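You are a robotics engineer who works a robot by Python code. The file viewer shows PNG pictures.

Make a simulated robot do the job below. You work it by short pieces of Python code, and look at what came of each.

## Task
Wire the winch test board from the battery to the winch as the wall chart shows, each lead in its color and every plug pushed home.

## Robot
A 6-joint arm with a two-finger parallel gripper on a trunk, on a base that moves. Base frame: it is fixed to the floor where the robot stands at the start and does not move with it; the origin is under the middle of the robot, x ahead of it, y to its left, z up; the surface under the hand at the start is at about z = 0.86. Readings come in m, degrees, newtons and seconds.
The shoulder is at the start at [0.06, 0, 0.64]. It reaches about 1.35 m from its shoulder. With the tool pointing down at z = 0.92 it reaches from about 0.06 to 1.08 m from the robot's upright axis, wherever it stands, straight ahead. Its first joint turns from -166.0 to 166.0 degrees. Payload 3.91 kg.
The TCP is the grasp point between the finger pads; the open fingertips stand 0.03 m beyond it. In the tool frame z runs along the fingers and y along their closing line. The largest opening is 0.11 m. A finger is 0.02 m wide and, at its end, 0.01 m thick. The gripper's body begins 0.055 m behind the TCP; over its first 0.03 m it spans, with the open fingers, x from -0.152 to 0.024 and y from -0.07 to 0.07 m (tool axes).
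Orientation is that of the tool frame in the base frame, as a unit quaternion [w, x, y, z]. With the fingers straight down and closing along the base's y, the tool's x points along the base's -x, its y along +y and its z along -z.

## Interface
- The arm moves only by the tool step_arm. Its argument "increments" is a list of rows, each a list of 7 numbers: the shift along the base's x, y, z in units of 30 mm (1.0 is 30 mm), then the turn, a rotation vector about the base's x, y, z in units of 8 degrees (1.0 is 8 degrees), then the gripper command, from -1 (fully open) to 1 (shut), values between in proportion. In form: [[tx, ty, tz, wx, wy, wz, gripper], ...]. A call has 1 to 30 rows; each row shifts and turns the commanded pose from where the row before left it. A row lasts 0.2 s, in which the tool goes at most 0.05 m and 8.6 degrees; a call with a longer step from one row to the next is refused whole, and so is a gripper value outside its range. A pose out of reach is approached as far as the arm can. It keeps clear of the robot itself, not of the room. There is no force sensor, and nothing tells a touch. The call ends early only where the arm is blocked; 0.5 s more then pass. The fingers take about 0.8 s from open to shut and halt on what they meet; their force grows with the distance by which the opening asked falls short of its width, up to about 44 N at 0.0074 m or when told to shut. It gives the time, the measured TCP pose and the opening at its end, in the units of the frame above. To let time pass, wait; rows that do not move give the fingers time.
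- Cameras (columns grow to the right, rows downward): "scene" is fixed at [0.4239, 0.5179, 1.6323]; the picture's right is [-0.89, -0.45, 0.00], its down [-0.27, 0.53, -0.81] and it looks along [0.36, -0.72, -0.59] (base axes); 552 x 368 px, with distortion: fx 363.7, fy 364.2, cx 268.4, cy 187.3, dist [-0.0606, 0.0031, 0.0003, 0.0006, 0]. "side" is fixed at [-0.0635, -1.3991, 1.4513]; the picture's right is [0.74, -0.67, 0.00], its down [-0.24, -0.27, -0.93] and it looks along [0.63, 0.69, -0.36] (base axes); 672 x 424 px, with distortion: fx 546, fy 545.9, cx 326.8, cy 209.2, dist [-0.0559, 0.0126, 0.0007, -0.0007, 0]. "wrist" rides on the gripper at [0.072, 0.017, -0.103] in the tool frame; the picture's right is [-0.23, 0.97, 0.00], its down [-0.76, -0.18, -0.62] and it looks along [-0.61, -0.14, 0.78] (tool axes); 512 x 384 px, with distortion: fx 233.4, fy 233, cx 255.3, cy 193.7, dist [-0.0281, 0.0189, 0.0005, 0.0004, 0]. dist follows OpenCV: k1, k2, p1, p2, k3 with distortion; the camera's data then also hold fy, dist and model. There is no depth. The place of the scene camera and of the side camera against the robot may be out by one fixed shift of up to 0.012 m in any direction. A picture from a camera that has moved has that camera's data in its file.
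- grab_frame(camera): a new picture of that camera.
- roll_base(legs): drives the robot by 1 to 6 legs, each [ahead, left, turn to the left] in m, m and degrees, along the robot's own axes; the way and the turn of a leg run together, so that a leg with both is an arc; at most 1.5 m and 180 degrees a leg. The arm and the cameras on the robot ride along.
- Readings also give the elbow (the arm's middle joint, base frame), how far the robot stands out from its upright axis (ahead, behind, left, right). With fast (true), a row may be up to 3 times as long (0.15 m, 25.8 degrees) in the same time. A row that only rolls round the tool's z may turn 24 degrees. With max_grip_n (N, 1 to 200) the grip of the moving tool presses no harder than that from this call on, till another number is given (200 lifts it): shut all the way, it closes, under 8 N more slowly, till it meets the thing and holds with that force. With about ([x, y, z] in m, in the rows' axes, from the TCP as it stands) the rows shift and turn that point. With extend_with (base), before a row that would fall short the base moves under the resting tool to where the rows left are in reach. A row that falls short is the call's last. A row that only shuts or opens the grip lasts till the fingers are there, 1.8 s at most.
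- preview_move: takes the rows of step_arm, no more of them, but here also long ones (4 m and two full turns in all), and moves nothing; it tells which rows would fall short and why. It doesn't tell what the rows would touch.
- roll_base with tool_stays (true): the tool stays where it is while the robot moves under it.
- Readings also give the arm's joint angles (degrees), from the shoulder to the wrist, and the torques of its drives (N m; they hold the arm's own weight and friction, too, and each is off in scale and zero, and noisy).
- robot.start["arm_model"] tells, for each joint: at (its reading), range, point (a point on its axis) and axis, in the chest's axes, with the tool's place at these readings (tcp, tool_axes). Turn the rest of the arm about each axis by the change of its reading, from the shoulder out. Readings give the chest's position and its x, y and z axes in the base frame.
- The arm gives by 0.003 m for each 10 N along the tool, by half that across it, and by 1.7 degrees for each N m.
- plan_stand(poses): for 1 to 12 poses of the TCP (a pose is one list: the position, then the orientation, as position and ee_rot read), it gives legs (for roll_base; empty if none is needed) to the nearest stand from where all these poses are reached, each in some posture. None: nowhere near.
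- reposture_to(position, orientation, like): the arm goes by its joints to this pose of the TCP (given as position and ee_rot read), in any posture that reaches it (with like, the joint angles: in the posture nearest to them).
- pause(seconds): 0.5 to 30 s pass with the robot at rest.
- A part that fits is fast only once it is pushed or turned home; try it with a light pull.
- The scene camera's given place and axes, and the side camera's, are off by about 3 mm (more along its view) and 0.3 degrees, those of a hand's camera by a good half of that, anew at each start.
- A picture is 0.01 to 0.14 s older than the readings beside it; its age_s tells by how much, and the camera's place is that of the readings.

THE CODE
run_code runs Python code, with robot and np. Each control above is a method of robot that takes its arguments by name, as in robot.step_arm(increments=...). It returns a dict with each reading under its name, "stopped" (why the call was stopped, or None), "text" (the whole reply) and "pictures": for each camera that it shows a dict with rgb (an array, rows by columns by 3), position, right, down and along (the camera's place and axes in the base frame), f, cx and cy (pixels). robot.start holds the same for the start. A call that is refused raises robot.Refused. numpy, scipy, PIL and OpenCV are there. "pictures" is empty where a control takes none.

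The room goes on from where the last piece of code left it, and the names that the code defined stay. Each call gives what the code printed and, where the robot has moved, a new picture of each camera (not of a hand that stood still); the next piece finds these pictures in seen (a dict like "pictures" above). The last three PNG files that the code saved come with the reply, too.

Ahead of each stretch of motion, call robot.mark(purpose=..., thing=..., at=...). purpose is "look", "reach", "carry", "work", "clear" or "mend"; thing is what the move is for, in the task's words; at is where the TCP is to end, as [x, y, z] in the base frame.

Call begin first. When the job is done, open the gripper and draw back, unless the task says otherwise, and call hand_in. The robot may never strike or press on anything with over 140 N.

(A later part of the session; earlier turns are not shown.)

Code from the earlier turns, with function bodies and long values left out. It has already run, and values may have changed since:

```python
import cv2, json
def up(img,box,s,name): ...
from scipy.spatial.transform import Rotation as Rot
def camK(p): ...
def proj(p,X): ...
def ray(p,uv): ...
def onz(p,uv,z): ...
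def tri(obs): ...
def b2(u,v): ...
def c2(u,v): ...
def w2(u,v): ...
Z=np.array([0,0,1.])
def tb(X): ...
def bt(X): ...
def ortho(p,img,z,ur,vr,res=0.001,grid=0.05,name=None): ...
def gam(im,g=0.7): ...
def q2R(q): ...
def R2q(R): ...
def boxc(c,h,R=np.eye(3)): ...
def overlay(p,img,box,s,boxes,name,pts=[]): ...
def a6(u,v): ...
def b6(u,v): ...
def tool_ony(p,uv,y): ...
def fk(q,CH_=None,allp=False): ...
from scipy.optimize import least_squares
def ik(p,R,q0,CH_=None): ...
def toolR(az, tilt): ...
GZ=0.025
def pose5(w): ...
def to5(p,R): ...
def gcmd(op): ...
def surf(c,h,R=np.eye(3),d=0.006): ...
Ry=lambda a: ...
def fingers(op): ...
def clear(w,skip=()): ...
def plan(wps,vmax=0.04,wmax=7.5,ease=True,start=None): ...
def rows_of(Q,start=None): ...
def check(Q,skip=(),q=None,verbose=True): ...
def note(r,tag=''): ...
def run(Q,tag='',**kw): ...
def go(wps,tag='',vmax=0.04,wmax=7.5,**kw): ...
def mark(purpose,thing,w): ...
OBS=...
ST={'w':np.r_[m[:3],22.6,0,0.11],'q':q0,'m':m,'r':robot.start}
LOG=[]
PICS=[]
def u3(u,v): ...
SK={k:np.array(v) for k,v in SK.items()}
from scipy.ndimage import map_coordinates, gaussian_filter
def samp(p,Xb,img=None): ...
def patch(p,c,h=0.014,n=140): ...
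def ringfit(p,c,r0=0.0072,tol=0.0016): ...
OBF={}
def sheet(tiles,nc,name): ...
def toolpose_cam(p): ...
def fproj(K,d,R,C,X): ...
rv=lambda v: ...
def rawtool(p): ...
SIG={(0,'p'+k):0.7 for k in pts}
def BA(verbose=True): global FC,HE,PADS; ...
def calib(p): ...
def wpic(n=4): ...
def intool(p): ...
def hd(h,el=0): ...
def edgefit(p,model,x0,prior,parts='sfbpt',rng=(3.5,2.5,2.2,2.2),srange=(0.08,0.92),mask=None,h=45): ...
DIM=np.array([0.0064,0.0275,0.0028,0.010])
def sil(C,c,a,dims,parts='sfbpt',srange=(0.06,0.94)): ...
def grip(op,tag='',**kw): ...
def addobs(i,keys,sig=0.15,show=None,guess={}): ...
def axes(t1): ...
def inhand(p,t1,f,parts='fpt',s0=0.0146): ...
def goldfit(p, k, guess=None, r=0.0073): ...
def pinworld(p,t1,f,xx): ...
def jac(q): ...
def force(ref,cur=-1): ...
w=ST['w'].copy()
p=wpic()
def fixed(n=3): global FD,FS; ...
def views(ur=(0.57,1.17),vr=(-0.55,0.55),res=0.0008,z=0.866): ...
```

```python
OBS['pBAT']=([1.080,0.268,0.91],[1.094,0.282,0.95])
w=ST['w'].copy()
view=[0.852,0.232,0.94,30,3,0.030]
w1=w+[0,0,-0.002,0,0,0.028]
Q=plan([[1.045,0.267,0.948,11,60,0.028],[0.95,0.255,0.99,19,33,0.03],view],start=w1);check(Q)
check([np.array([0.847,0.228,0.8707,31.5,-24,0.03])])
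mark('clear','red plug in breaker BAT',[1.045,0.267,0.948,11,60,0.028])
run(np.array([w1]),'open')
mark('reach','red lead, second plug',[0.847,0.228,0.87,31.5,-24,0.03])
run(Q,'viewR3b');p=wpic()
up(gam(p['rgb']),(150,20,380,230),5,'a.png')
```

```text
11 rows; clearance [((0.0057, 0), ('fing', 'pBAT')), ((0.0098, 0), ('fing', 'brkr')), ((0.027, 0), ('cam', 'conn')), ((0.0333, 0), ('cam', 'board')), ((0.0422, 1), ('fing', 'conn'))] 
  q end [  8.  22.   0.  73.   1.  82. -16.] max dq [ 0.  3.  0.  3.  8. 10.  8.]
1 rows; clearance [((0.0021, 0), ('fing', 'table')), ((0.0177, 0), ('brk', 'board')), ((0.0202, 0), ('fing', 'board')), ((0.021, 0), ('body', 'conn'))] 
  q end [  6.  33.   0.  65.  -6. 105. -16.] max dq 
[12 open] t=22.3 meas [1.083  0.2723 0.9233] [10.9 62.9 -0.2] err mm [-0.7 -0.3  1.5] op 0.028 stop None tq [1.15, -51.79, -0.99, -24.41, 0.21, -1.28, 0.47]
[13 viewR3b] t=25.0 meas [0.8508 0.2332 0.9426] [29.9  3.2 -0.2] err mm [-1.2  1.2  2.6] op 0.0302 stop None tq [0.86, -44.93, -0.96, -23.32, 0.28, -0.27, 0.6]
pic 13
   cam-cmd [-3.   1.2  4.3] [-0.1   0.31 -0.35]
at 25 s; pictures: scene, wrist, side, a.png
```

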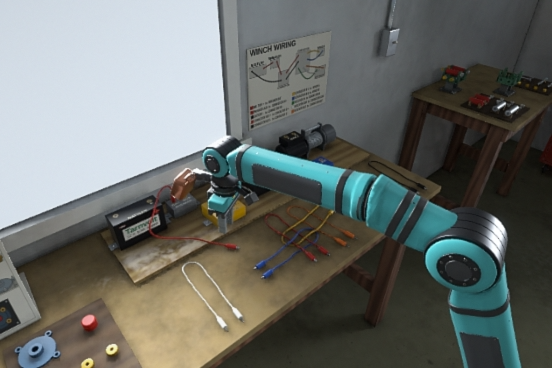

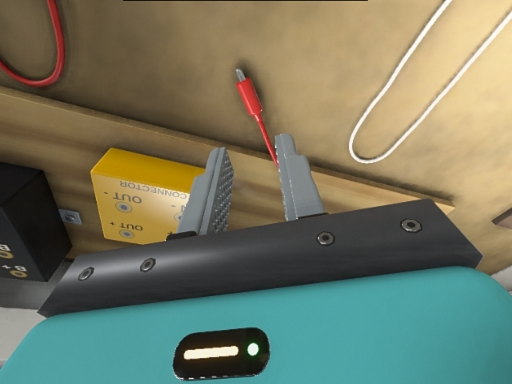

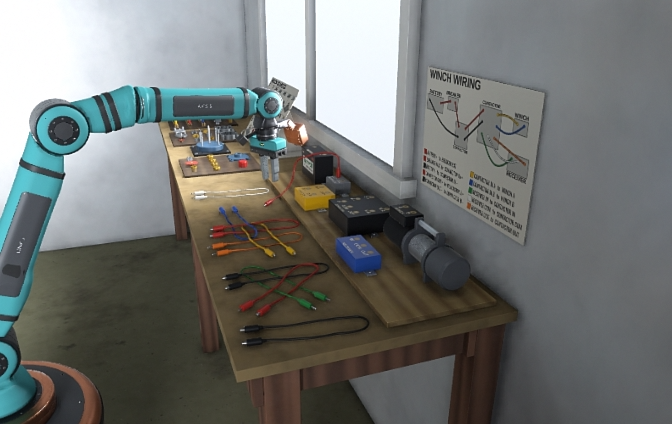

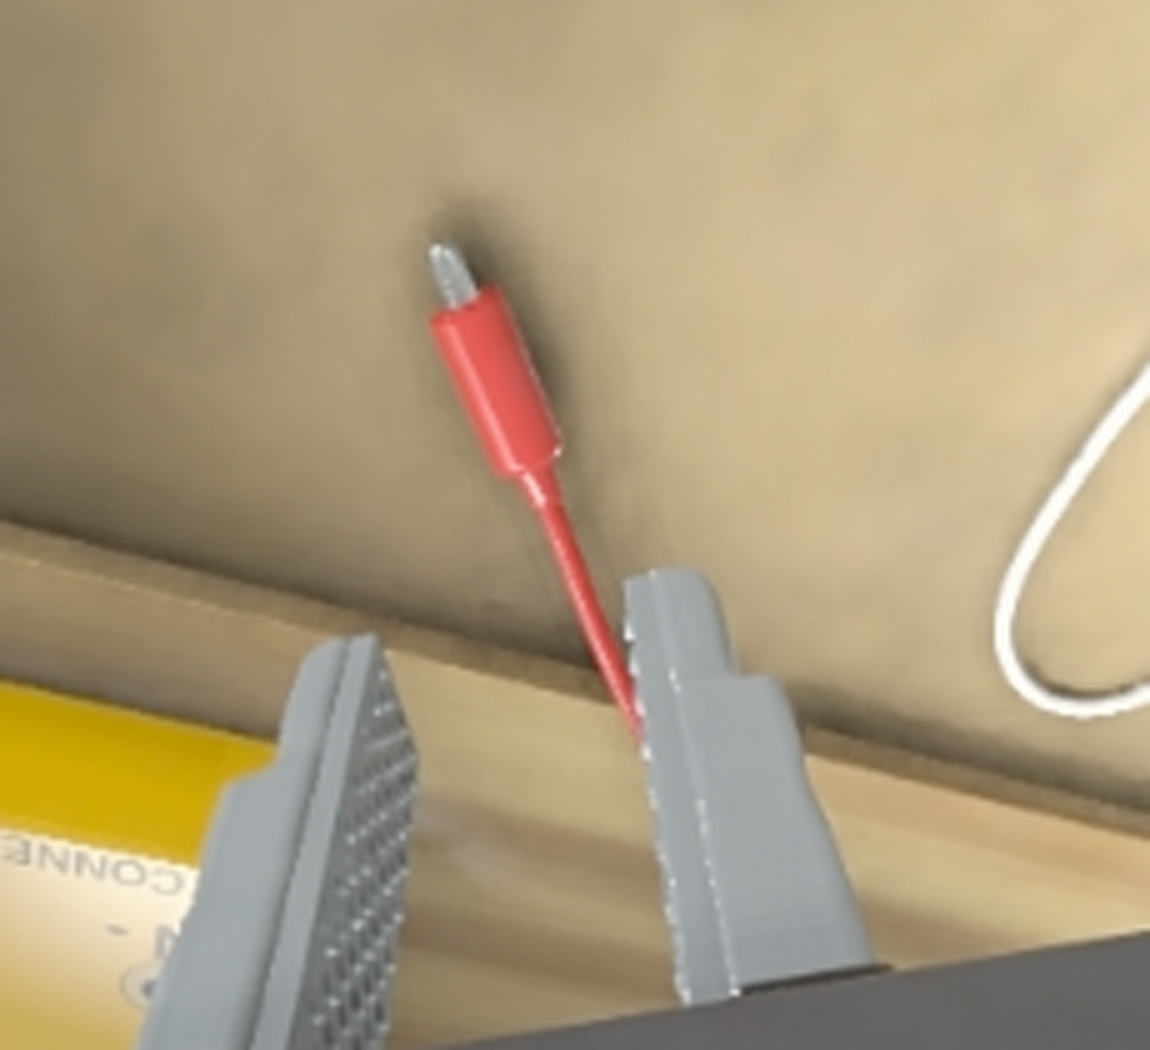

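```python
lib2=r'''
def edges(p,c,a,dims,parts,rg,srange,mono=False):
    K,d,R,C=camK(p);im=p['rgb'].astype(float)
    def smp(pp): return np.stack([map_coordinates(im[...,k],[pp[...,1],pp[...,0]],order=1,mode='nearest') for k in range(3)],-1)
    X,N,lab=sil(C,c,a,dims,parts,srange);uv=fproj(K,d,R,C,X);n=fproj(K,d,R,C,X+N*1e-4)-uv;n/=np.linalg.norm(n,axis=1)[:,None]
    s=np.linspace(rg,-rg,61);I=smp(uv[:,None]+n[:,None]*s[None,:,None]);bg=I[:,:4].mean(1)
    fg=np.median(smp(fproj(K,d,R,C,np.array([c-a*dims[1]*t for t in np.linspace(.1,.7,9)]))),0)
    o=np.zeros(len(X));wt=np.zeros(len(X))
    for i,l in enumerate(lab):
        b=bg[i]/np.linalg.norm(bg[i]);e=fg-b*(fg@b)
        if l[0] in'pt':
            sg=np.linalg.norm(I[i]-bg[i],axis=1);top=min(sg.max(),70)
        elif not mono and np.linalg.norm(e)>0.25*np.linalg.norm(fg):
            sg=I[i]@e/np.linalg.norm(e);top=sg.max()
        else:
            dd=(fg-bg[i])/np.linalg.norm(fg-bg[i]);sg=(I[i]-bg[i])@dd;top=min(sg.max(),np.linalg.norm(fg-bg[i]))
        j=np.argmax(sg>0.5*top)
        if j>0 and top>8:
            o[i]=s[j-1]+(s[j]-s[j-1])*(0.5*top-sg[j-1])/(sg[j]-sg[j-1]);wt[i]=min(1,top/30)*(0.35 if l[0] in'pt' else 1)
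    return uv+n*o[:,None],n,wt,lab
def tile(p,uv,wt,h=45):
    cx,cy=np.round(uv.mean(0)).astype(int);sc=270//h;cx=int(np.clip(cx,0,p['rgb'].shape[1]-1));cy=int(np.clip(cy,0,p['rgb'].shape[0]-1))
    pad=cv2.copyMakeBorder(p['rgb'],h,h,h,h,0);t=cv2.resize(gam(pad[cy:cy+2*h,cx:cx+2*h],0.8),None,fx=sc,fy=sc,interpolation=cv2.INTER_CUBIC)
    for q,w_ in zip((uv-[cx-h,cy-h]+.5)*sc-.5,wt): cv2.circle(t,tuple(np.round(q).astype(int)),2,(0,255,255) if w_>0.2 else (255,0,255),-1)
    return t
def plugfit(ids,x0,dims=None,zs=0.0007,els=8,mono=False,parts='sfbpt',name='a.png',free=False,z0=None,el0=0,rngs=(4.5,3,2.5,2.5)):
    # x: shoulder u,v,z (m), heading, elevation of the pin (deg)
    dims=np.array(DIM if dims is None else dims);n=len(ids);z0=ZP if z0 is None else z0
    x=np.r_[np.array(x0[:3])*1e3,x0[3:5],dims*1e3,np.zeros(3*n)];xi=x.copy();xi[2]=z0*1e3;xi[4]=el0
    pr=np.r_[20,20,zs*1e3,30,els,([1,3,1,3] if free else [0.3,0.2,0.3,0.5]),np.full(3*n,0.5)]
    def mod(x,j): return bt((x[:3]+x[9+3*j:12+3*j])/1e3),bt(hd(x[3],x[4])),x[5:9]/1e3
    cams=[camK(PICS[i]) for i in ids];sr=(0.08,0.92)
    for rg in rngs:
        E=[edges(PICS[i],*mod(x,j),parts,rg,sr,mono) for j,i in enumerate(ids)]
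        def f(y): return np.concatenate([((fproj(*cams[j],sil(cams[j][3],*mod(y,j),parts,sr)[0])-e[0])*e[1]).sum(1)*e[2]/0.25 for j,e in enumerate(E)]+[(y-xi)/pr])
        s=least_squares(f,x,loss='soft_l1');x=s.x
    sd=np.sqrt(np.diag(np.linalg.inv(s.jac.T@s.jac)))
    if name: sheet([tile(PICS[i],fproj(*cams[j],sil(cams[j][3],*mod(x,j),parts,sr)[0]),E[j][2]) for j,i in enumerate(ids)],n,name)
    print('plug',(x[:3]/1e3).round(4),'head %.1f el %.1f'%(x[3],x[4]),'sd',sd[:5].round(1),'dims',x[5:9].round(2),'d',x[9:].round(1),'res',np.median(np.abs(s.fun[:-len(x)])*0.25).round(2))
    return np.r_[x[:3]/1e3,x[3:5]],x[9:].reshape(-1,3)/1e3
def guess(i,uvs,uvb,z=None):
    z=ZP if z is None else z;c=tb(onz(PICS[i],uvs,z));b=tb(onz(PICS[i],uvb,z));return np.r_[c,np.degrees(np.arctan2(*(c-b)[[1,0]])),0]
'''
open('lib2.py','w').write(lib2);exec(lib2)
ZP=0.866
def rawtool(p):
    q=dict(p);q.update(p['raw']);a,Ra=toolpose_cam(q)
    if p['log']<0: return a,Ra
    g=a+Ra[:,2]*(-0.0);dR=Rot.from_matrix(p['R']@Ra.T).as_rotvec()
    return 0.5*(a+p['tcp']),rv(dR*0.5)@Ra
for p in PICS[9:]: calib(p)
for i in(5,6): calib(PICS[i])
BA(False);print(HE,SK['BAT'])
plugfit([4,5],[0.815,0.138,0.866,-91,0],free=True,els=0.5,name='b.png')
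g=guess(13,(150+465/5,20+303/5),(150+530/5,20+462/5));print(g)
x13,_=plugfit([13],g,free=False)
```

```text
[ 0.4407  1.5521 -0.3427 -0.3732  0.0201  0.0917] [1.0872 0.2753 0.9098]
plug [0.8155 0.1373 0.8659] head -91.8 el 0.0 sd [0.4 0.4 0.7 0.2 0.5] dims [ 6.47 28.11  2.85  9.49] d [ 0.1 -0.1  0.2 -0.1  0.1 -0.2] res 0.07
[   0.829     0.2191    0.866  -141.6171    0.    ]
plug [0.8297 0.2186 0.8658] head -141.8 el 1.8 sd [0.6 0.5 0.7 0.6 3.2] dims [ 6.18 27.4   2.69 10.3 ] d [ 0.  -0.  -0.1] res 0.08
at 25 s; pictures: b.png, a.png
```

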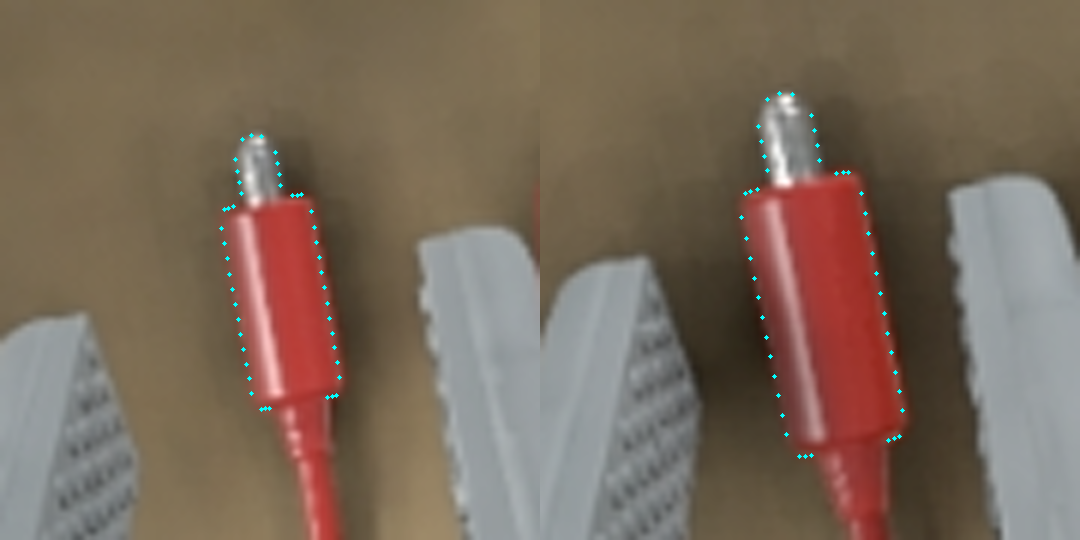

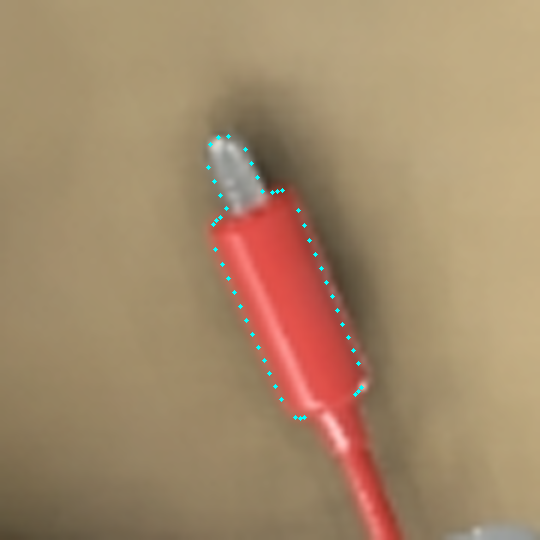

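```python
DIM=np.array([0.00645,0.028,0.0028,0.0098])
def gpose(x,t1=-27,s=0.0175,off=(-0.0015,0.0011,0.003),zg=0.8703,op=0.030):
    az=(x[3]+360)%360-180;G=x[:3]-hd(x[3])*s;G[2]=zg
    return np.r_[G-off,az,t1,op]
w=gpose(x13,-24);print(w)
Q=plan([w+[0,0,0.022,0,5,0],w],vmax=0.025,wmax=7);check(Q)
run(Q,'atR3b');p=wpic()
x14,dd=plugfit([13,14],x13)
```

```text
[  0.845    0.2283   0.8673  38.2465 -24.       0.03  ]
6 rows; clearance [((-0.0013, 5), ('fing', 'table')), ((0.0143, 5), ('brk', 'board')), ((0.0176, 5), ('body', 'conn')), ((0.0185, 5), ('fing', 'board')), ((0.0232, 4), ('brk', 'batt'))] 
  q end [  6.  32.   0.  67.  -9. 103. -22.] max dq [1. 2. 0. 2. 2. 5. 2.]
[14 atR3b] t=26.7 meas [0.8434 0.2303 0.8703] [ 38.  -24.1  -0.1] err mm [-1.5  1.9  3. ] op 0.0302 stop None tq [0.23, -54.32, -1.11, -22.81, 0.16, 0.39, 0.52]
pic 14
   cam-cmd [-1.5  2.2  3.7] [-0.16 -0.08 -0.19]
plug [0.8291 0.2194 0.8661] head -142.1 el 7.5 sd [0.9 0.8 0.6 0.3 1.6] dims [ 6.2  27.98  2.57  9.84] d [ 0.8 -0.7 -0.  -0.8  0.7  0.1] res 0.1
at 27 s; pictures: scene, wrist, side, a.png
```

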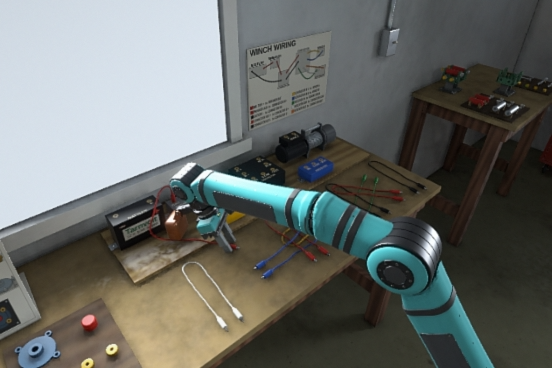

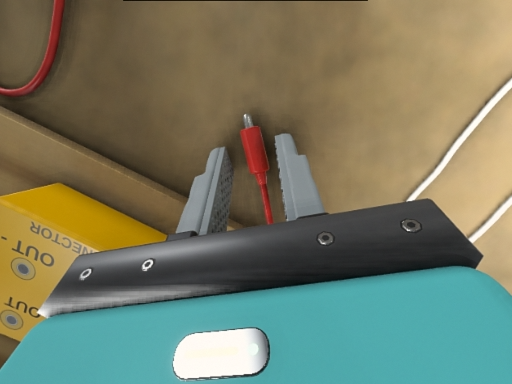

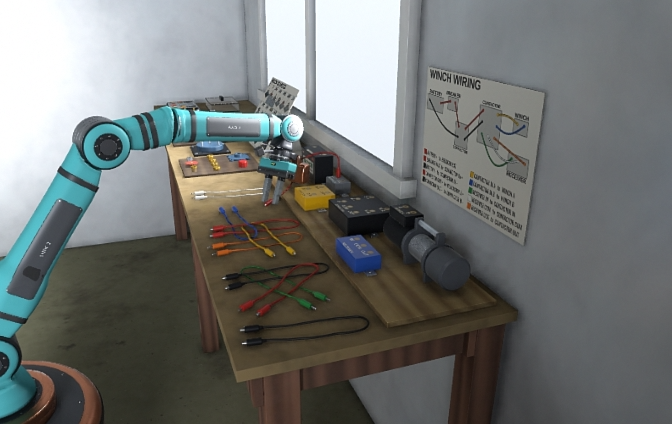

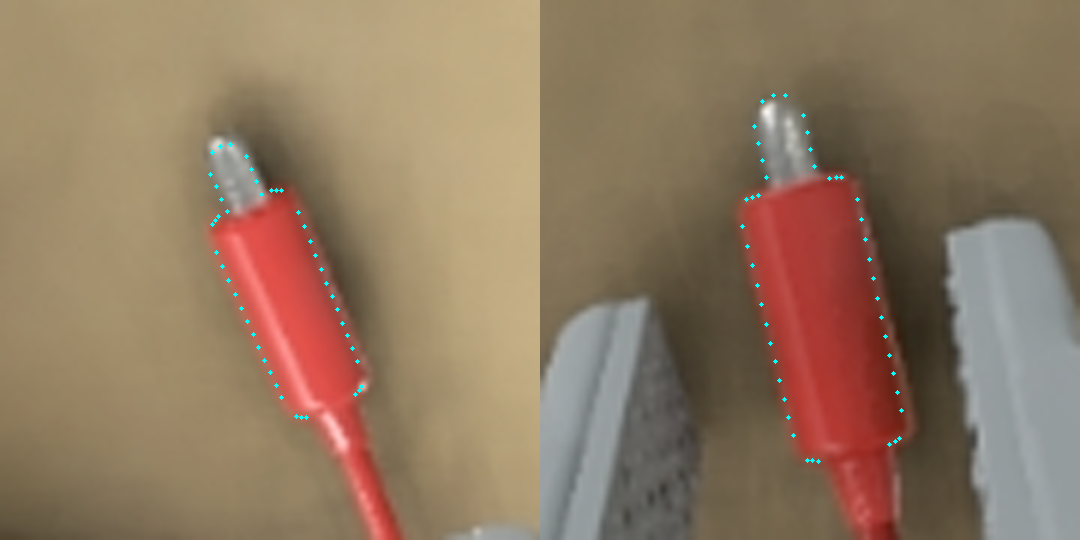

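```python
def rect(p,x,res=0.00008,L=(-0.042,0.014),wd=0.011):
    a=hd(x[3]);b=np.cross(Z,a);s=np.arange(L[1],L[0],-res);t=np.arange(wd,-wd,-res)
    X=x[:3]+s[:,None,None]*a+t[None,:,None]*b
    o=gam(np.clip(samp(p,X),0,255),0.8)
    for v in(0.01,0,-0.028): r=int((L[1]-v)/res);o[r,::4]=(0,255,255)
    for v in(0.0065,-0.0065): r=int((wd-v)/res);o[::4,r]=(0,255,255)
    return o
x5_=np.array([0.8155,0.1373,0.866,-91.8,0])
sheet([rect(PICS[4],x5_),rect(PICS[5],x5_),rect(PICS[13],x13),rect(PICS[14],x13+[-0.0014,0.0014,0,0,0])],4,'a.png')
for i,xx in((4,x5_),(5,x5_),(13,x13),(14,x13)):
    v=tb(camK(PICS[i])[3])-xx[:3];a=hd(xx[3]);print(i,v@a,v@np.cross(Z,a),v[2])
```

```text
4 -0.01577318662459876 -0.022038959520985467 0.20310328762266494
5 -0.00909133259166813 -0.01781477449767072 0.15146115387818948
13 0.05107689678735563 -0.029334371236435144 0.20114764644597538
14 -0.004495386484138535 -0.01996949508259409 0.15185480505875337
at 27 s; pictures: a.png
```

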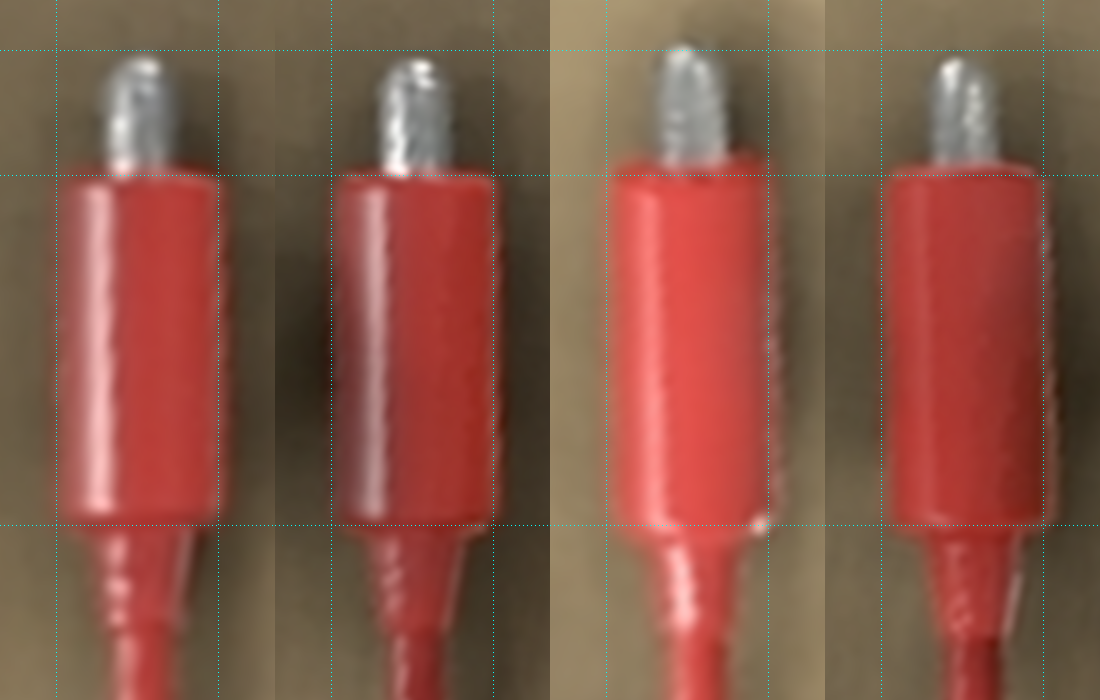

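```python
grip(0,'close');p=wpic()
HOLD=dict(t1=-27.5,f=0.0036)
mid=[1.0,0.342,1.04,19,42,0]
Q1=plan([[0.85,0.232,0.93,36,-14,0],[0.9,0.29,1.02,27,15,0],mid]);qs=check(Q1)
hov=[1.066,0.357,0.998,16,62.5,0]
check(plan([hov,np.array(hov)-[0,0,0.015,0,0,0]],start=mid),q=qs[-1])
mark('carry','red lead plug to battery +',[1.065,0.358,0.984,16,62.5,0])
run(Q1,'midbat+');p=wpic();fixed()
up(gam(p['rgb']),(100,0,420,230),4,'a.png');up(gam(FS['rgb']),(90,130,270,290),6,'b.png')
```

```text
[15 close] t=27.2 meas [0.8432 0.2301 0.8708] [ 38.  -24.1  -0.2] err mm [-1.8  1.8  3.5] op 0.0114 stop None tq [0.88, -54.14, -1.0, -22.75, 0.22, 0.36, 0.55]
pic 15
   cam-cmd [-2.   2.   4.9] [-0.14 -0.13 -0.23]
11 rows; clearance [((0.0166, 0), ('fing', 'table')), ((0.0232, 0), ('brk', 'batt')), ((0.0311, 0), ('fing', 'board')), ((0.0375, 0), ('body', 'conn')), ((0.0557, 1), ('fing', 'conn'))] 
  q end [ 4. 26.  0. 63.  0. 49. -0.] max dq [0. 2. 0. 1. 3. 8. 3.]
5 rows; clearance [((0.0048, 4), ('fing', 'batt')), ((0.0406, 3), ('fing', 'sill')), ((0.0545, 4), ('body', 'batt')), ((0.0606, 3), ('fing', 'frame')), ((0.0775, 2), ('brk', 'frame'))] 
  q end [ 4. 28.  0. 73. -9. 17. 10.] max dq [0. 1. 0. 3. 4. 9. 4.]
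[16 midbat+] t=30.0 meas [1.     0.3423 1.0414] [18.6 42.1 -0.1] err mm [-0.   0.3  1.4] op 0.0114 stop None tq [0.65, -48.84, -1.41, -23.99, 0.28, -1.14, 0.52]
pic 16
   cam-cmd [-0.3  0.2  1.9] [-0.31  0.08 -0.09]
at 30 s; pictures: scene, wrist, side, a.png, b.png
```

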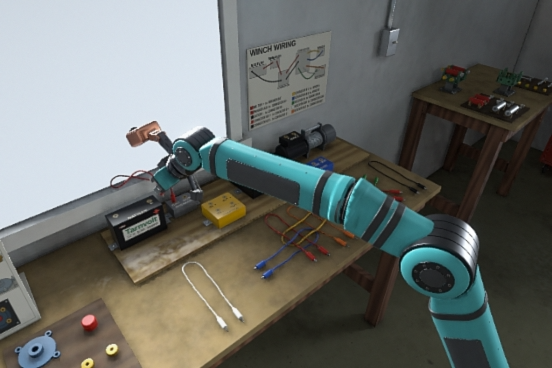

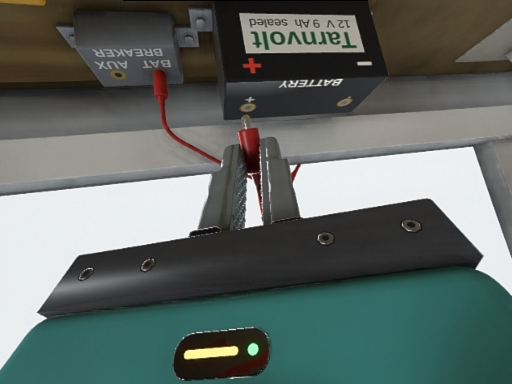

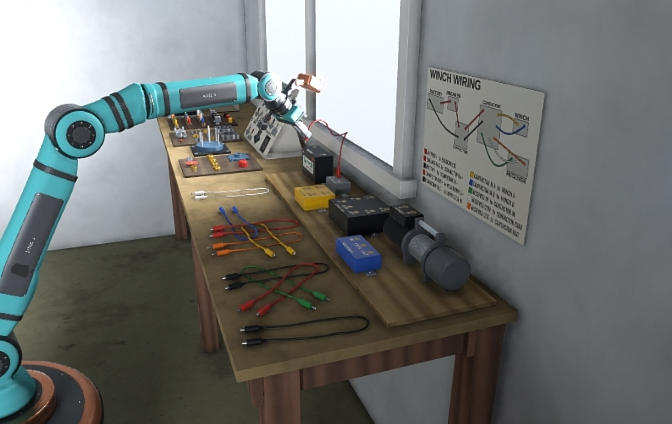

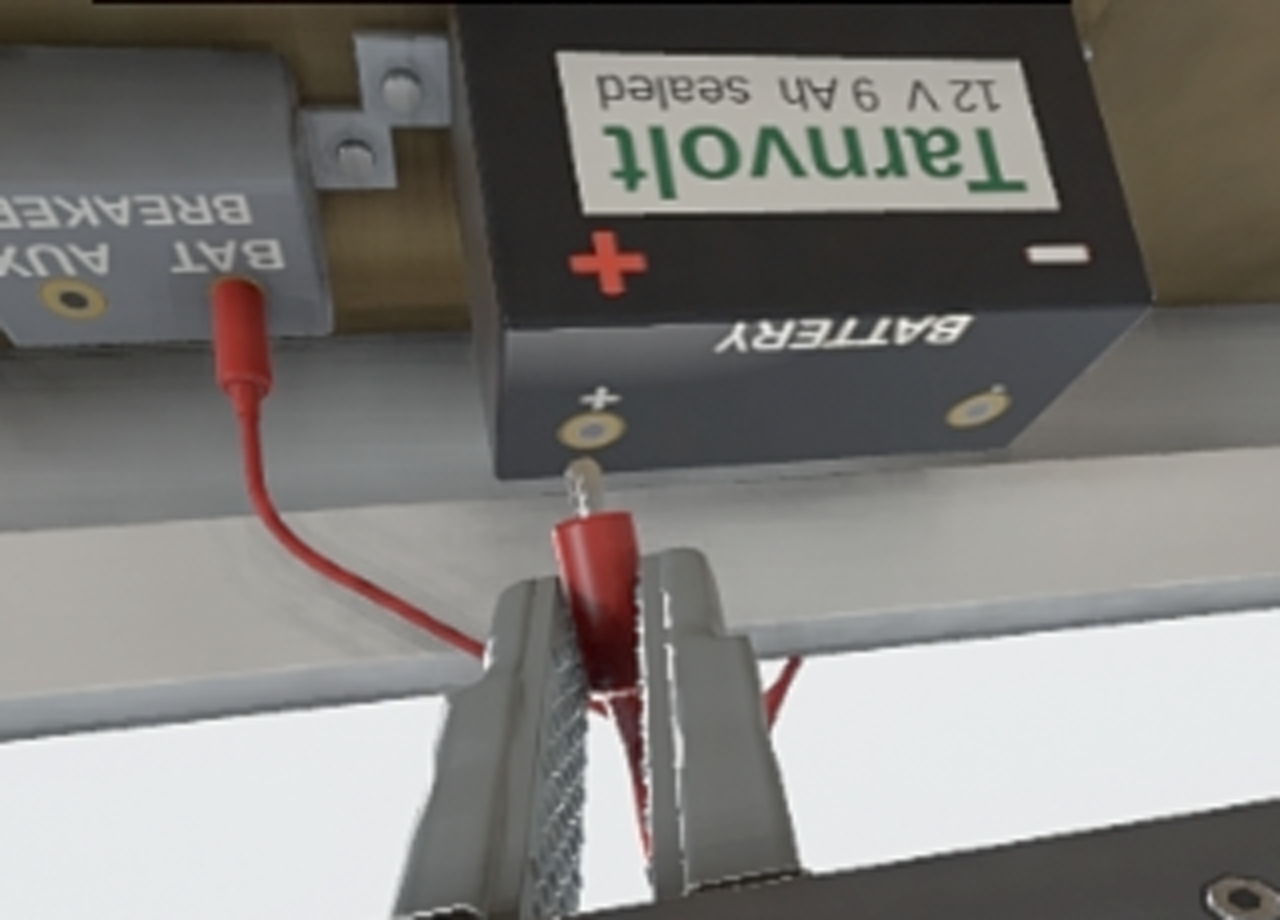

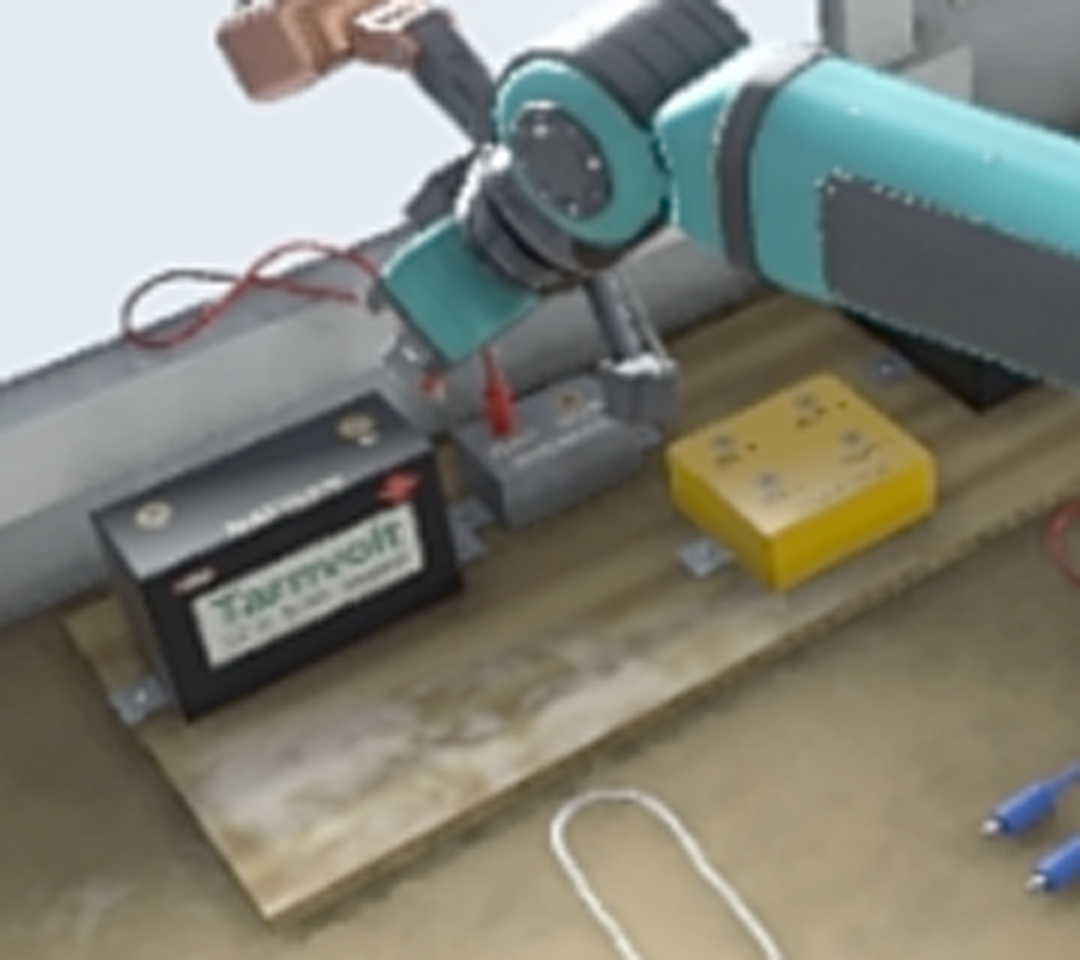

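```python
def inhand(p,show=None,dims=None,mono=False):
    a,fw=axes(HOLD['t1']);G=np.array([0,0,GZ]);q=intool(p);cam=camK(q);dims=DIM if dims is None else dims
    x=np.array([HOLD.get('s',0.0175)*1e3,0.]);x0=x.copy();sr=(0.025,0.1)
    mod=lambda x:(G+a*x[0]/1e3+fw*HOLD['f']+np.array([0,x[1]/1e3,0]),a,dims)
    for rg in(4.5,3,2.5):
        e=edges(q,*mod(x),'sfpt',rg,sr,mono);wt=e[2]*np.array([0.3 if l[0]=='s' else 1 for l in e[3]])
        s=least_squares(lambda y:np.r_[((fproj(*cam,sil(cam[3],*mod(y),'sfpt',sr)[0])-e[0])*e[1]).sum(1)*wt/0.25,(y-x0)/[5,1]],x,loss='soft_l1');x=s.x
    HOLD['s']=x[0]/1e3;HOLD['y']=x[1]/1e3;print('in hand s %.1f y %.1f'%tuple(x))
    return tile(q,fproj(*cam,sil(cam[3],*mod(x),'sfpt',sr)[0]),e[2],27)
def pinw(p):
    c,a=pinworld(p,HOLD['t1'],HOLD['f'],[HOLD['s']*1e3,HOLD['y']*1e3]);return c,a
def hoverpose(k,az,gap=0.005,off=(-0.0007,0.0008,0.0012),dt=0):
    t=90+HOLD['t1']+dt;R=toolR(az,t);a,fw=axes(HOLD['t1'])
    tip=tb(R@(a*(HOLD['s']+DIM[3])+fw*HOLD['f']+np.array([0,HOLD['y'],0])))
    return np.r_[SK[k]+[0,0,gap]-tip-off,az,t,0]
def align(k,others=(),guess={},name='a.png',mono=False,dims=None):
    i=len(PICS)-1;p=PICS[i];t=inhand(p,mono=mono,dims=dims)
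    for kk in(k,)+tuple(others):
        uv,dd=goldfit(p,kk,guess.get(kk));print(kk,uv.round(1),dd.round(1));OBF[(i,kk)]=uv;SIG[(i,kk)]=0.25
    BA(False);c,a=pinw(p);d=c+a*DIM[3]-SK[k];print('socket',SK[k],'tip-socket mm',(d*1e3).round(1),'axis',a.round(3))
    overlay(p,gam(p['rgb']),(160,75,330,165),7,[],name,[bt(SK[kk]) for kk in(k,)+tuple(others)]+[bt(c),bt(c+a*DIM[3]),bt(c+a*(c[2]-SK[k][2]))])
    return d
addobs(16,['AUX','bat+','bat-'],show='b.png');BA(False);print(SK['bat+'],SK['bat-'],HE)
sheet([inhand(PICS[15]),inhand(PICS[16])],2,'c.png')
hov=hoverpose('bat+',17);print(hov)
Q=plan([hov+[-0.012,-0.003,0.022,0.5,-5,0],hov],vmax=0.025,wmax=6);check(Q)
run(Q,'hovbat+');p=wpic()
d=align('bat+')
```

```text
16 AUX d mm [-0.7  0.1  0. ] r 6.8 e 0.09
16 bat+ d mm [-0.8 -0.6  0. ] r 7.51 e 0.09
16 bat- d mm [-0.7 -1.   0. ] r 7.43 e 0.14
[1.0674 0.3585 0.9667] [1.0675 0.4629 0.9667] [ 0.428   1.5615 -0.271  -0.3804  0.0179  0.0845]
in hand s 18.3 y 0.2
in hand s 18.2 y 0.1
[ 1.0647  0.3566  0.9985 17.     62.5     0.    ]
6 rows; clearance [((0.0204, 5), ('fing', 'batt')), ((0.0417, 5), ('fing', 'sill')), ((0.0617, 5), ('fing', 'frame')), ((0.0655, 5), ('body', 'batt')), ((0.0745, 3), ('brk', 'frame'))] 
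  q end [ 4. 27.  0. 72. -5. 18.  5.] max dq [0. 0. 0. 2. 2. 7. 2.]
[17 hovbat+] t=31.7 meas [1.0658 0.3564 0.9994] [16.8 62.2 -0.1] err mm [ 1.1 -0.2  0.8] op 0.0114 stop None tq [0.33, -51.86, -0.59, -24.91, 0.33, -1.4, 0.5]
pic 17
   cam-cmd [-0.1 -0.5  0.9] [-0.22 -0.28 -0.09]
in hand s 18.2 y 0.1
bat+ [244.4 104.7] [-0.6 -0.7]
socket [1.0675 0.3584 0.9665] tip-socket mm [ 0.5 -1.1  5.2] axis [-0.004 -0.003 -1.   ]
at 32 s; pictures: scene, wrist, side, b.png, c.png, a.png
```

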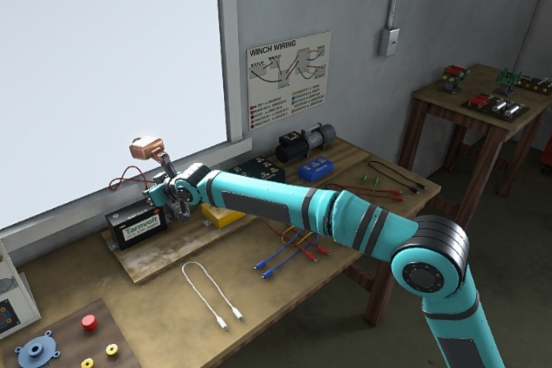

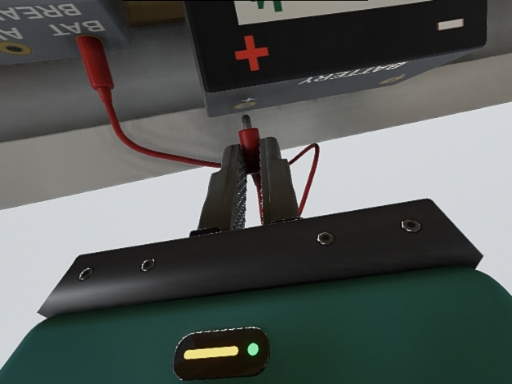

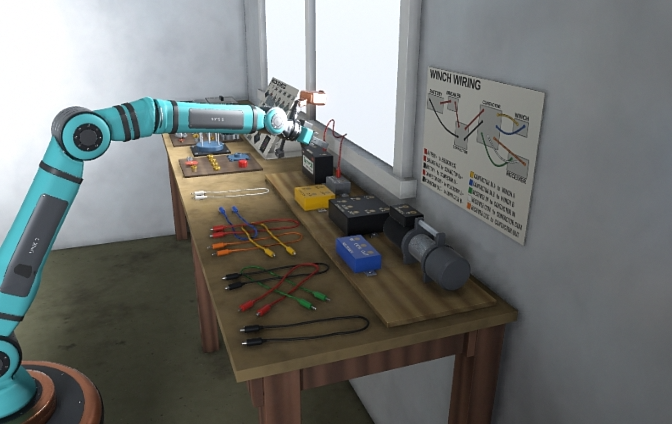

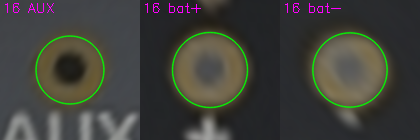

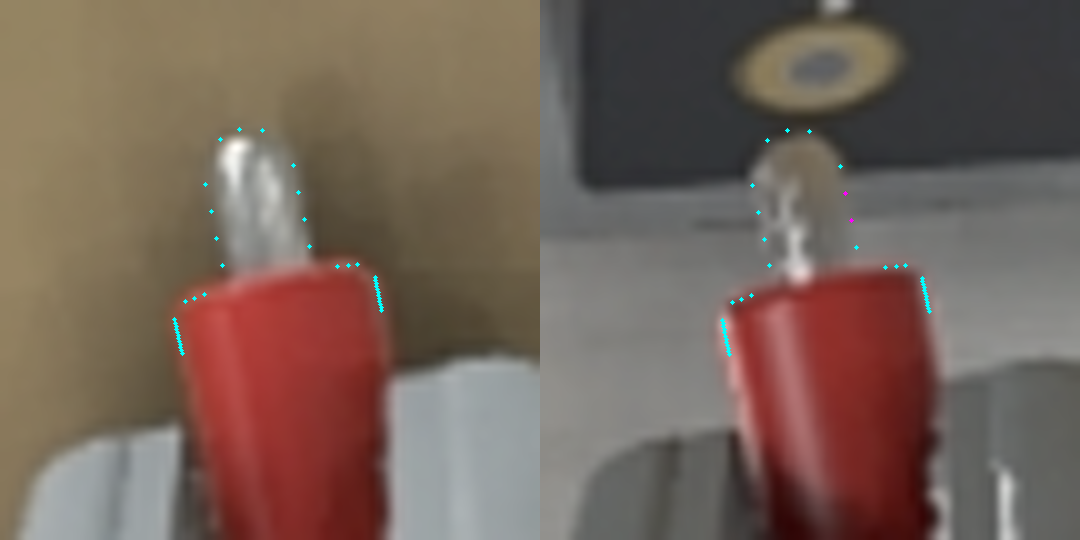

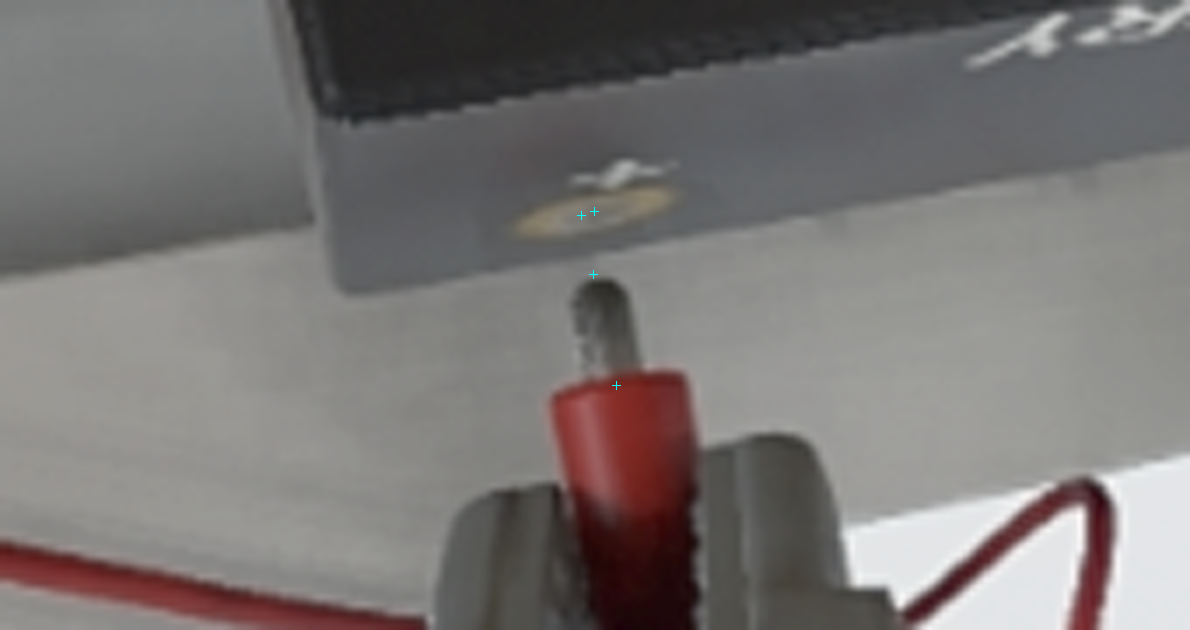

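```python
def lastw(box=(190,95,310,185),s=5):
    im=gam(LOG[-1]['pics']['wrist']['rgb'],0.65);x0,y0,x1,y1=box
    return cv2.resize(im[y0:y1,x0:x1],None,fx=s,fy=s,interpolation=cv2.INTER_CUBIC)
def insert(k,d,thing,over=0.0092,gain=1.0,pull=0.0085):
    ref=len(LOG)-1;w=ST['w'].copy();e0=LOG[ref]['m'][2]-w[2];T=[]
    w1=w+[-d[0]*gain,-d[1]*gain,-max(d[2]-0.0025,0),0,0,0];w2=w1.copy();w2[2]=w[2]-d[2]-0.001;w3=w2-[0,0,0.004,0,0,0]
    mark('work',thing,w3-[0,0,DIM[3]-0.005,0,0,0])
    run(np.array([w1,w2,w3]),'enter '+k);F=force(ref);dz=ST['m'][2]-ST['w'][2]-e0;print('   F',F,'dz %.1f'%(dz*1e3));T.append(lastw())
    if F[2]>6.5 or np.hypot(F[0],F[1])>7:
        sheet(T,1,'a.png');print('   NOT ENTERING FREELY');return False
    return press(k,ref,DIM[3]-0.005+over,pull,T)
def press(k,ref,dist,pull=0.0085,T=None):
    T=[] if T is None else T;w3=ST['w'].copy()
    run(np.array([w3-[0,0,dist*f,0,0,0] for f in(0.35,0.7,1.0)]),'press '+k);print('   F',force(ref));T.append(lastw());z1=ST['m'][2];w4=ST['w'].copy()
    run(np.array([w4+[0,0,pull*f,0,0,0] for f in(0.55,1.0)]),'pull '+k);print('   F',force(ref),'rose %.1f mm'%((ST['m'][2]-z1)*1e3),'G above socket %.1f'%((ST['m'][2]-SK[k][2])*1e3));T.append(lastw())
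    sheet(T,len(T),'a.png');return True
insert('bat+',d,'red plug into battery +')
```

```text
[18 enter bat+] t=32.6 meas [1.0632 0.3572 0.9928] [16.7 62.5 -0.2] err mm [-1.  -0.5  4.4] op 0.0114 stop None tq [-0.61, -45.77, -0.62, -21.36, 0.64, -0.32, 0.48]
   F [-0.8 -1.2  5.3] dz 3.6
Traceback (most recent call last):
  File "code34", line 18, in <module>
    insert('bat+',d,'red plug into battery +')
    ~~~~~~^^^^^^^^^^^^^^^^^^^^^^^^^^^^^^^^^^^^
  File "code34", line 9, in insert
    run(np.array([w1,w2,w3]),'enter '+k);F=force(ref);dz=ST['m'][2]-ST['w'][2]-e0;print('   F',F,'dz %.1f'%(dz*1e3));T.append(lastw())
                                                                                                                              ~~~~~^^
  File "code34", line 3, in lastw
    im=gam(LOG[-1]['pics']['wrist']['rgb'],0.65);x0,y0,x1,y1=box
           ~~~~~~~~~~~~~~~^^^^^^^^^
KeyError: 'wrist'
at 33 s; pictures: scene, wrist, side
```

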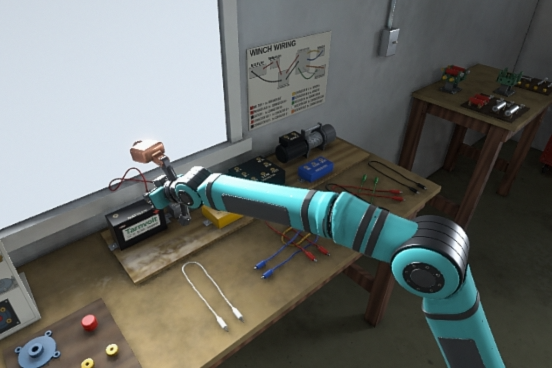

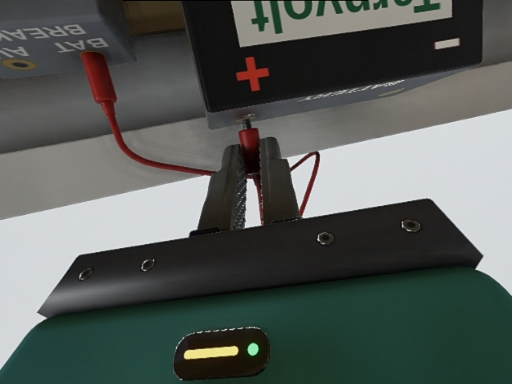

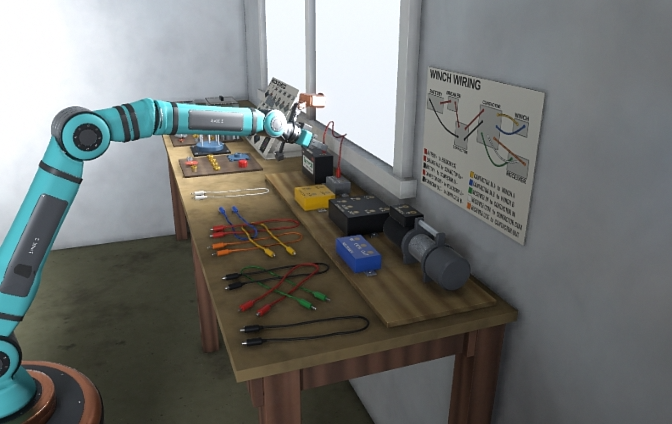

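```python
def lastw(box=(190,95,310,185),s=5):
    im=gam(robot.grab_frame(camera='wrist')['pictures']['wrist']['rgb'],0.65);x0,y0,x1,y1=box
    return cv2.resize(im[y0:y1,x0:x1],None,fx=s,fy=s,interpolation=cv2.INTER_CUBIC)
p=wpic();up(gam(p['rgb'],0.6),(205,95,295,160),12,'a.png')
```

```text
pic 18
   cam-cmd [-1.2 -0.5  3.9] [-0.3  -0.06 -0.19]
at 33 s; pictures: a.png
```

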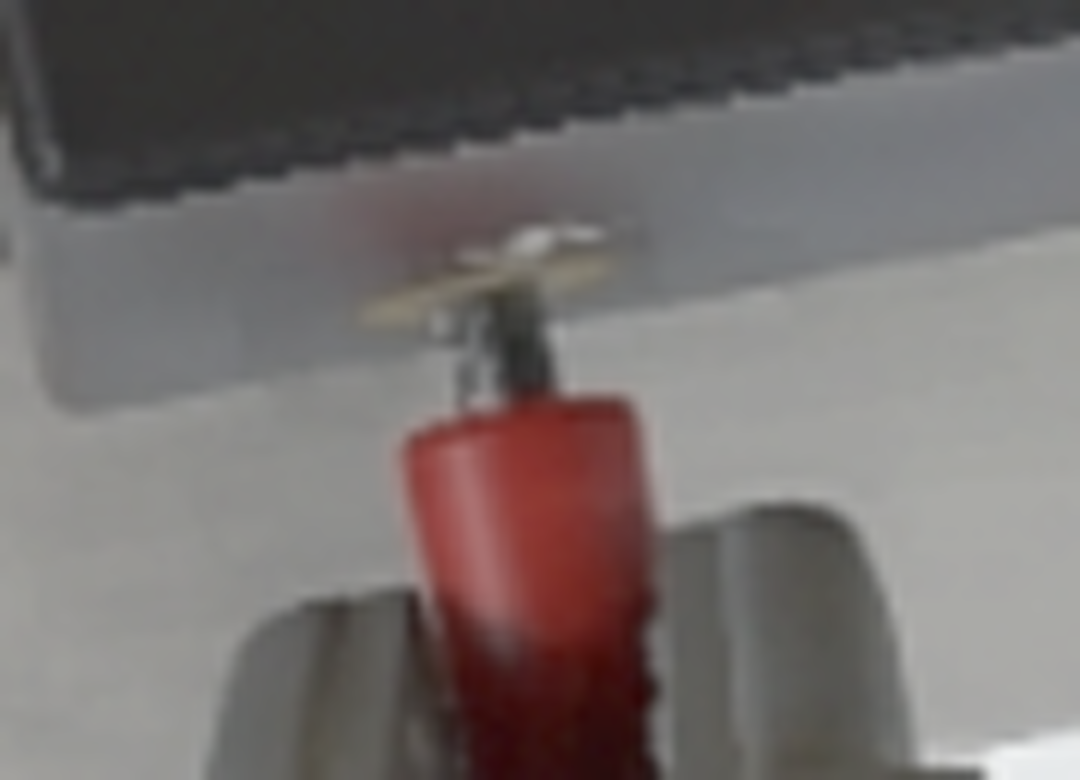

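```python
press('bat+',17,0.0142)
```

```text
[19 press bat+] t=33.4 meas [1.0627 0.3574 0.9856] [16.5 63.3 -0.3] err mm [-1.5 -0.3 11.4] op 0.0114 stop None tq [-4.63, -32.19, -1.55, -10.35, 1.07, 2.59, 0.4]
   F [ 3.2 -3.9 19.2]
[20 pull bat+] t=34.0 meas [1.063  0.3575 0.9856] [16.6 62.4 -0.2] err mm [-1.2 -0.2  3. ] op 0.0114 stop None tq [-3.0, -47.6, -1.01, -21.66, 0.67, -0.81, 0.62]
   F [ 0.9 -3.   4.1] rose 0.0 mm G above socket 19.1
at 34 s; pictures: scene, wrist, side, a.png
```

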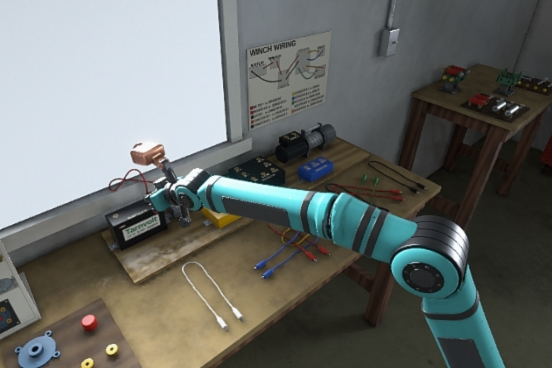

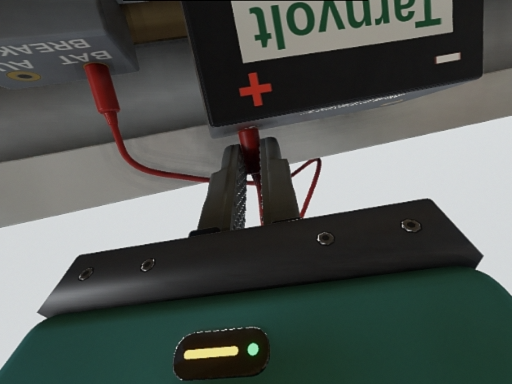

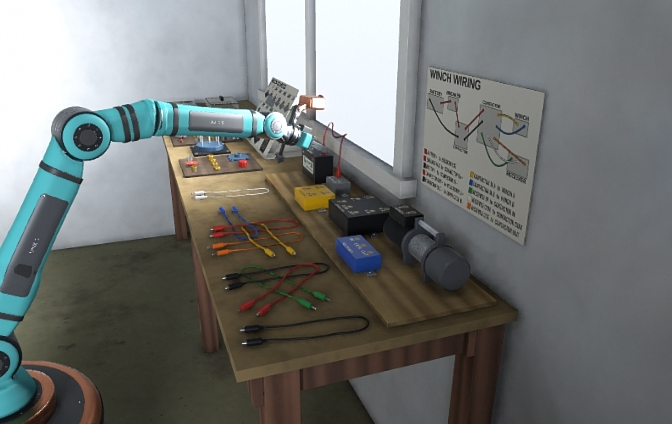

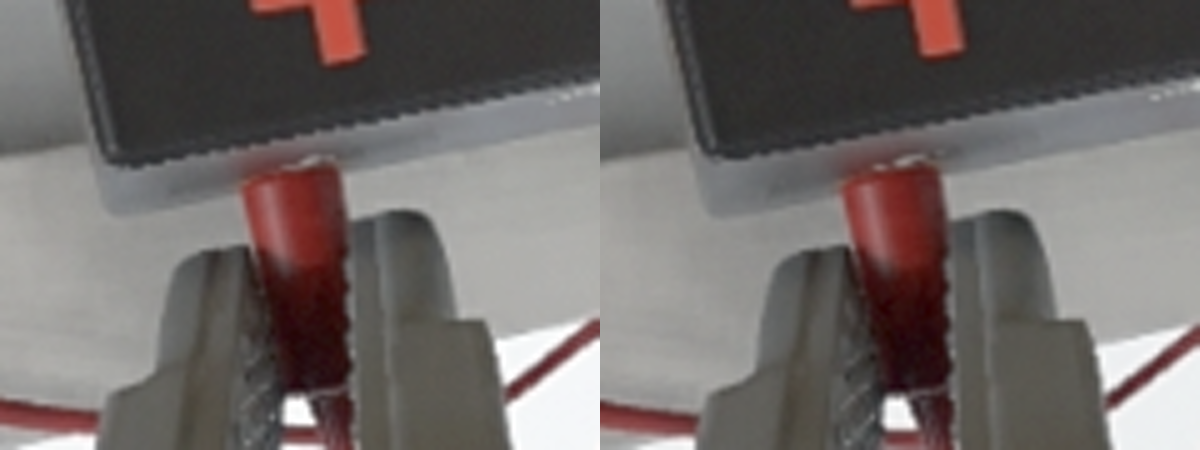

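```python
w=ST['w'].copy();run(np.array([w+[0,0,0.0045,0,0,0]]),'pull2');print(force(17));p=wpic()
t=inhand(p);c,a=pinw(p);print((c-SK['bat+'])*1e3)
up(gam(p['rgb'],0.6),(205,100,295,165),12,'a.png')
```

```text
[21 pull2] t=34.5 meas [1.0632 0.3579 0.985 ] [16.6 61.8 -0.3] err mm [-1.   0.2 -2.2] op 0.0114 stop None tq [-3.71, -56.56, -1.06, -27.39, 0.41, -3.01, 0.59]
[ 0.6 -3.8 -4.4]
pic 19
   cam-cmd [-1.4 -0.4 -1.7] [-0.43 -0.73 -0.3 ]
in hand s 18.3 y -0.1
[-1.3809 -0.2915  0.6276]
at 34 s; pictures: scene, wrist, side, a.png
```

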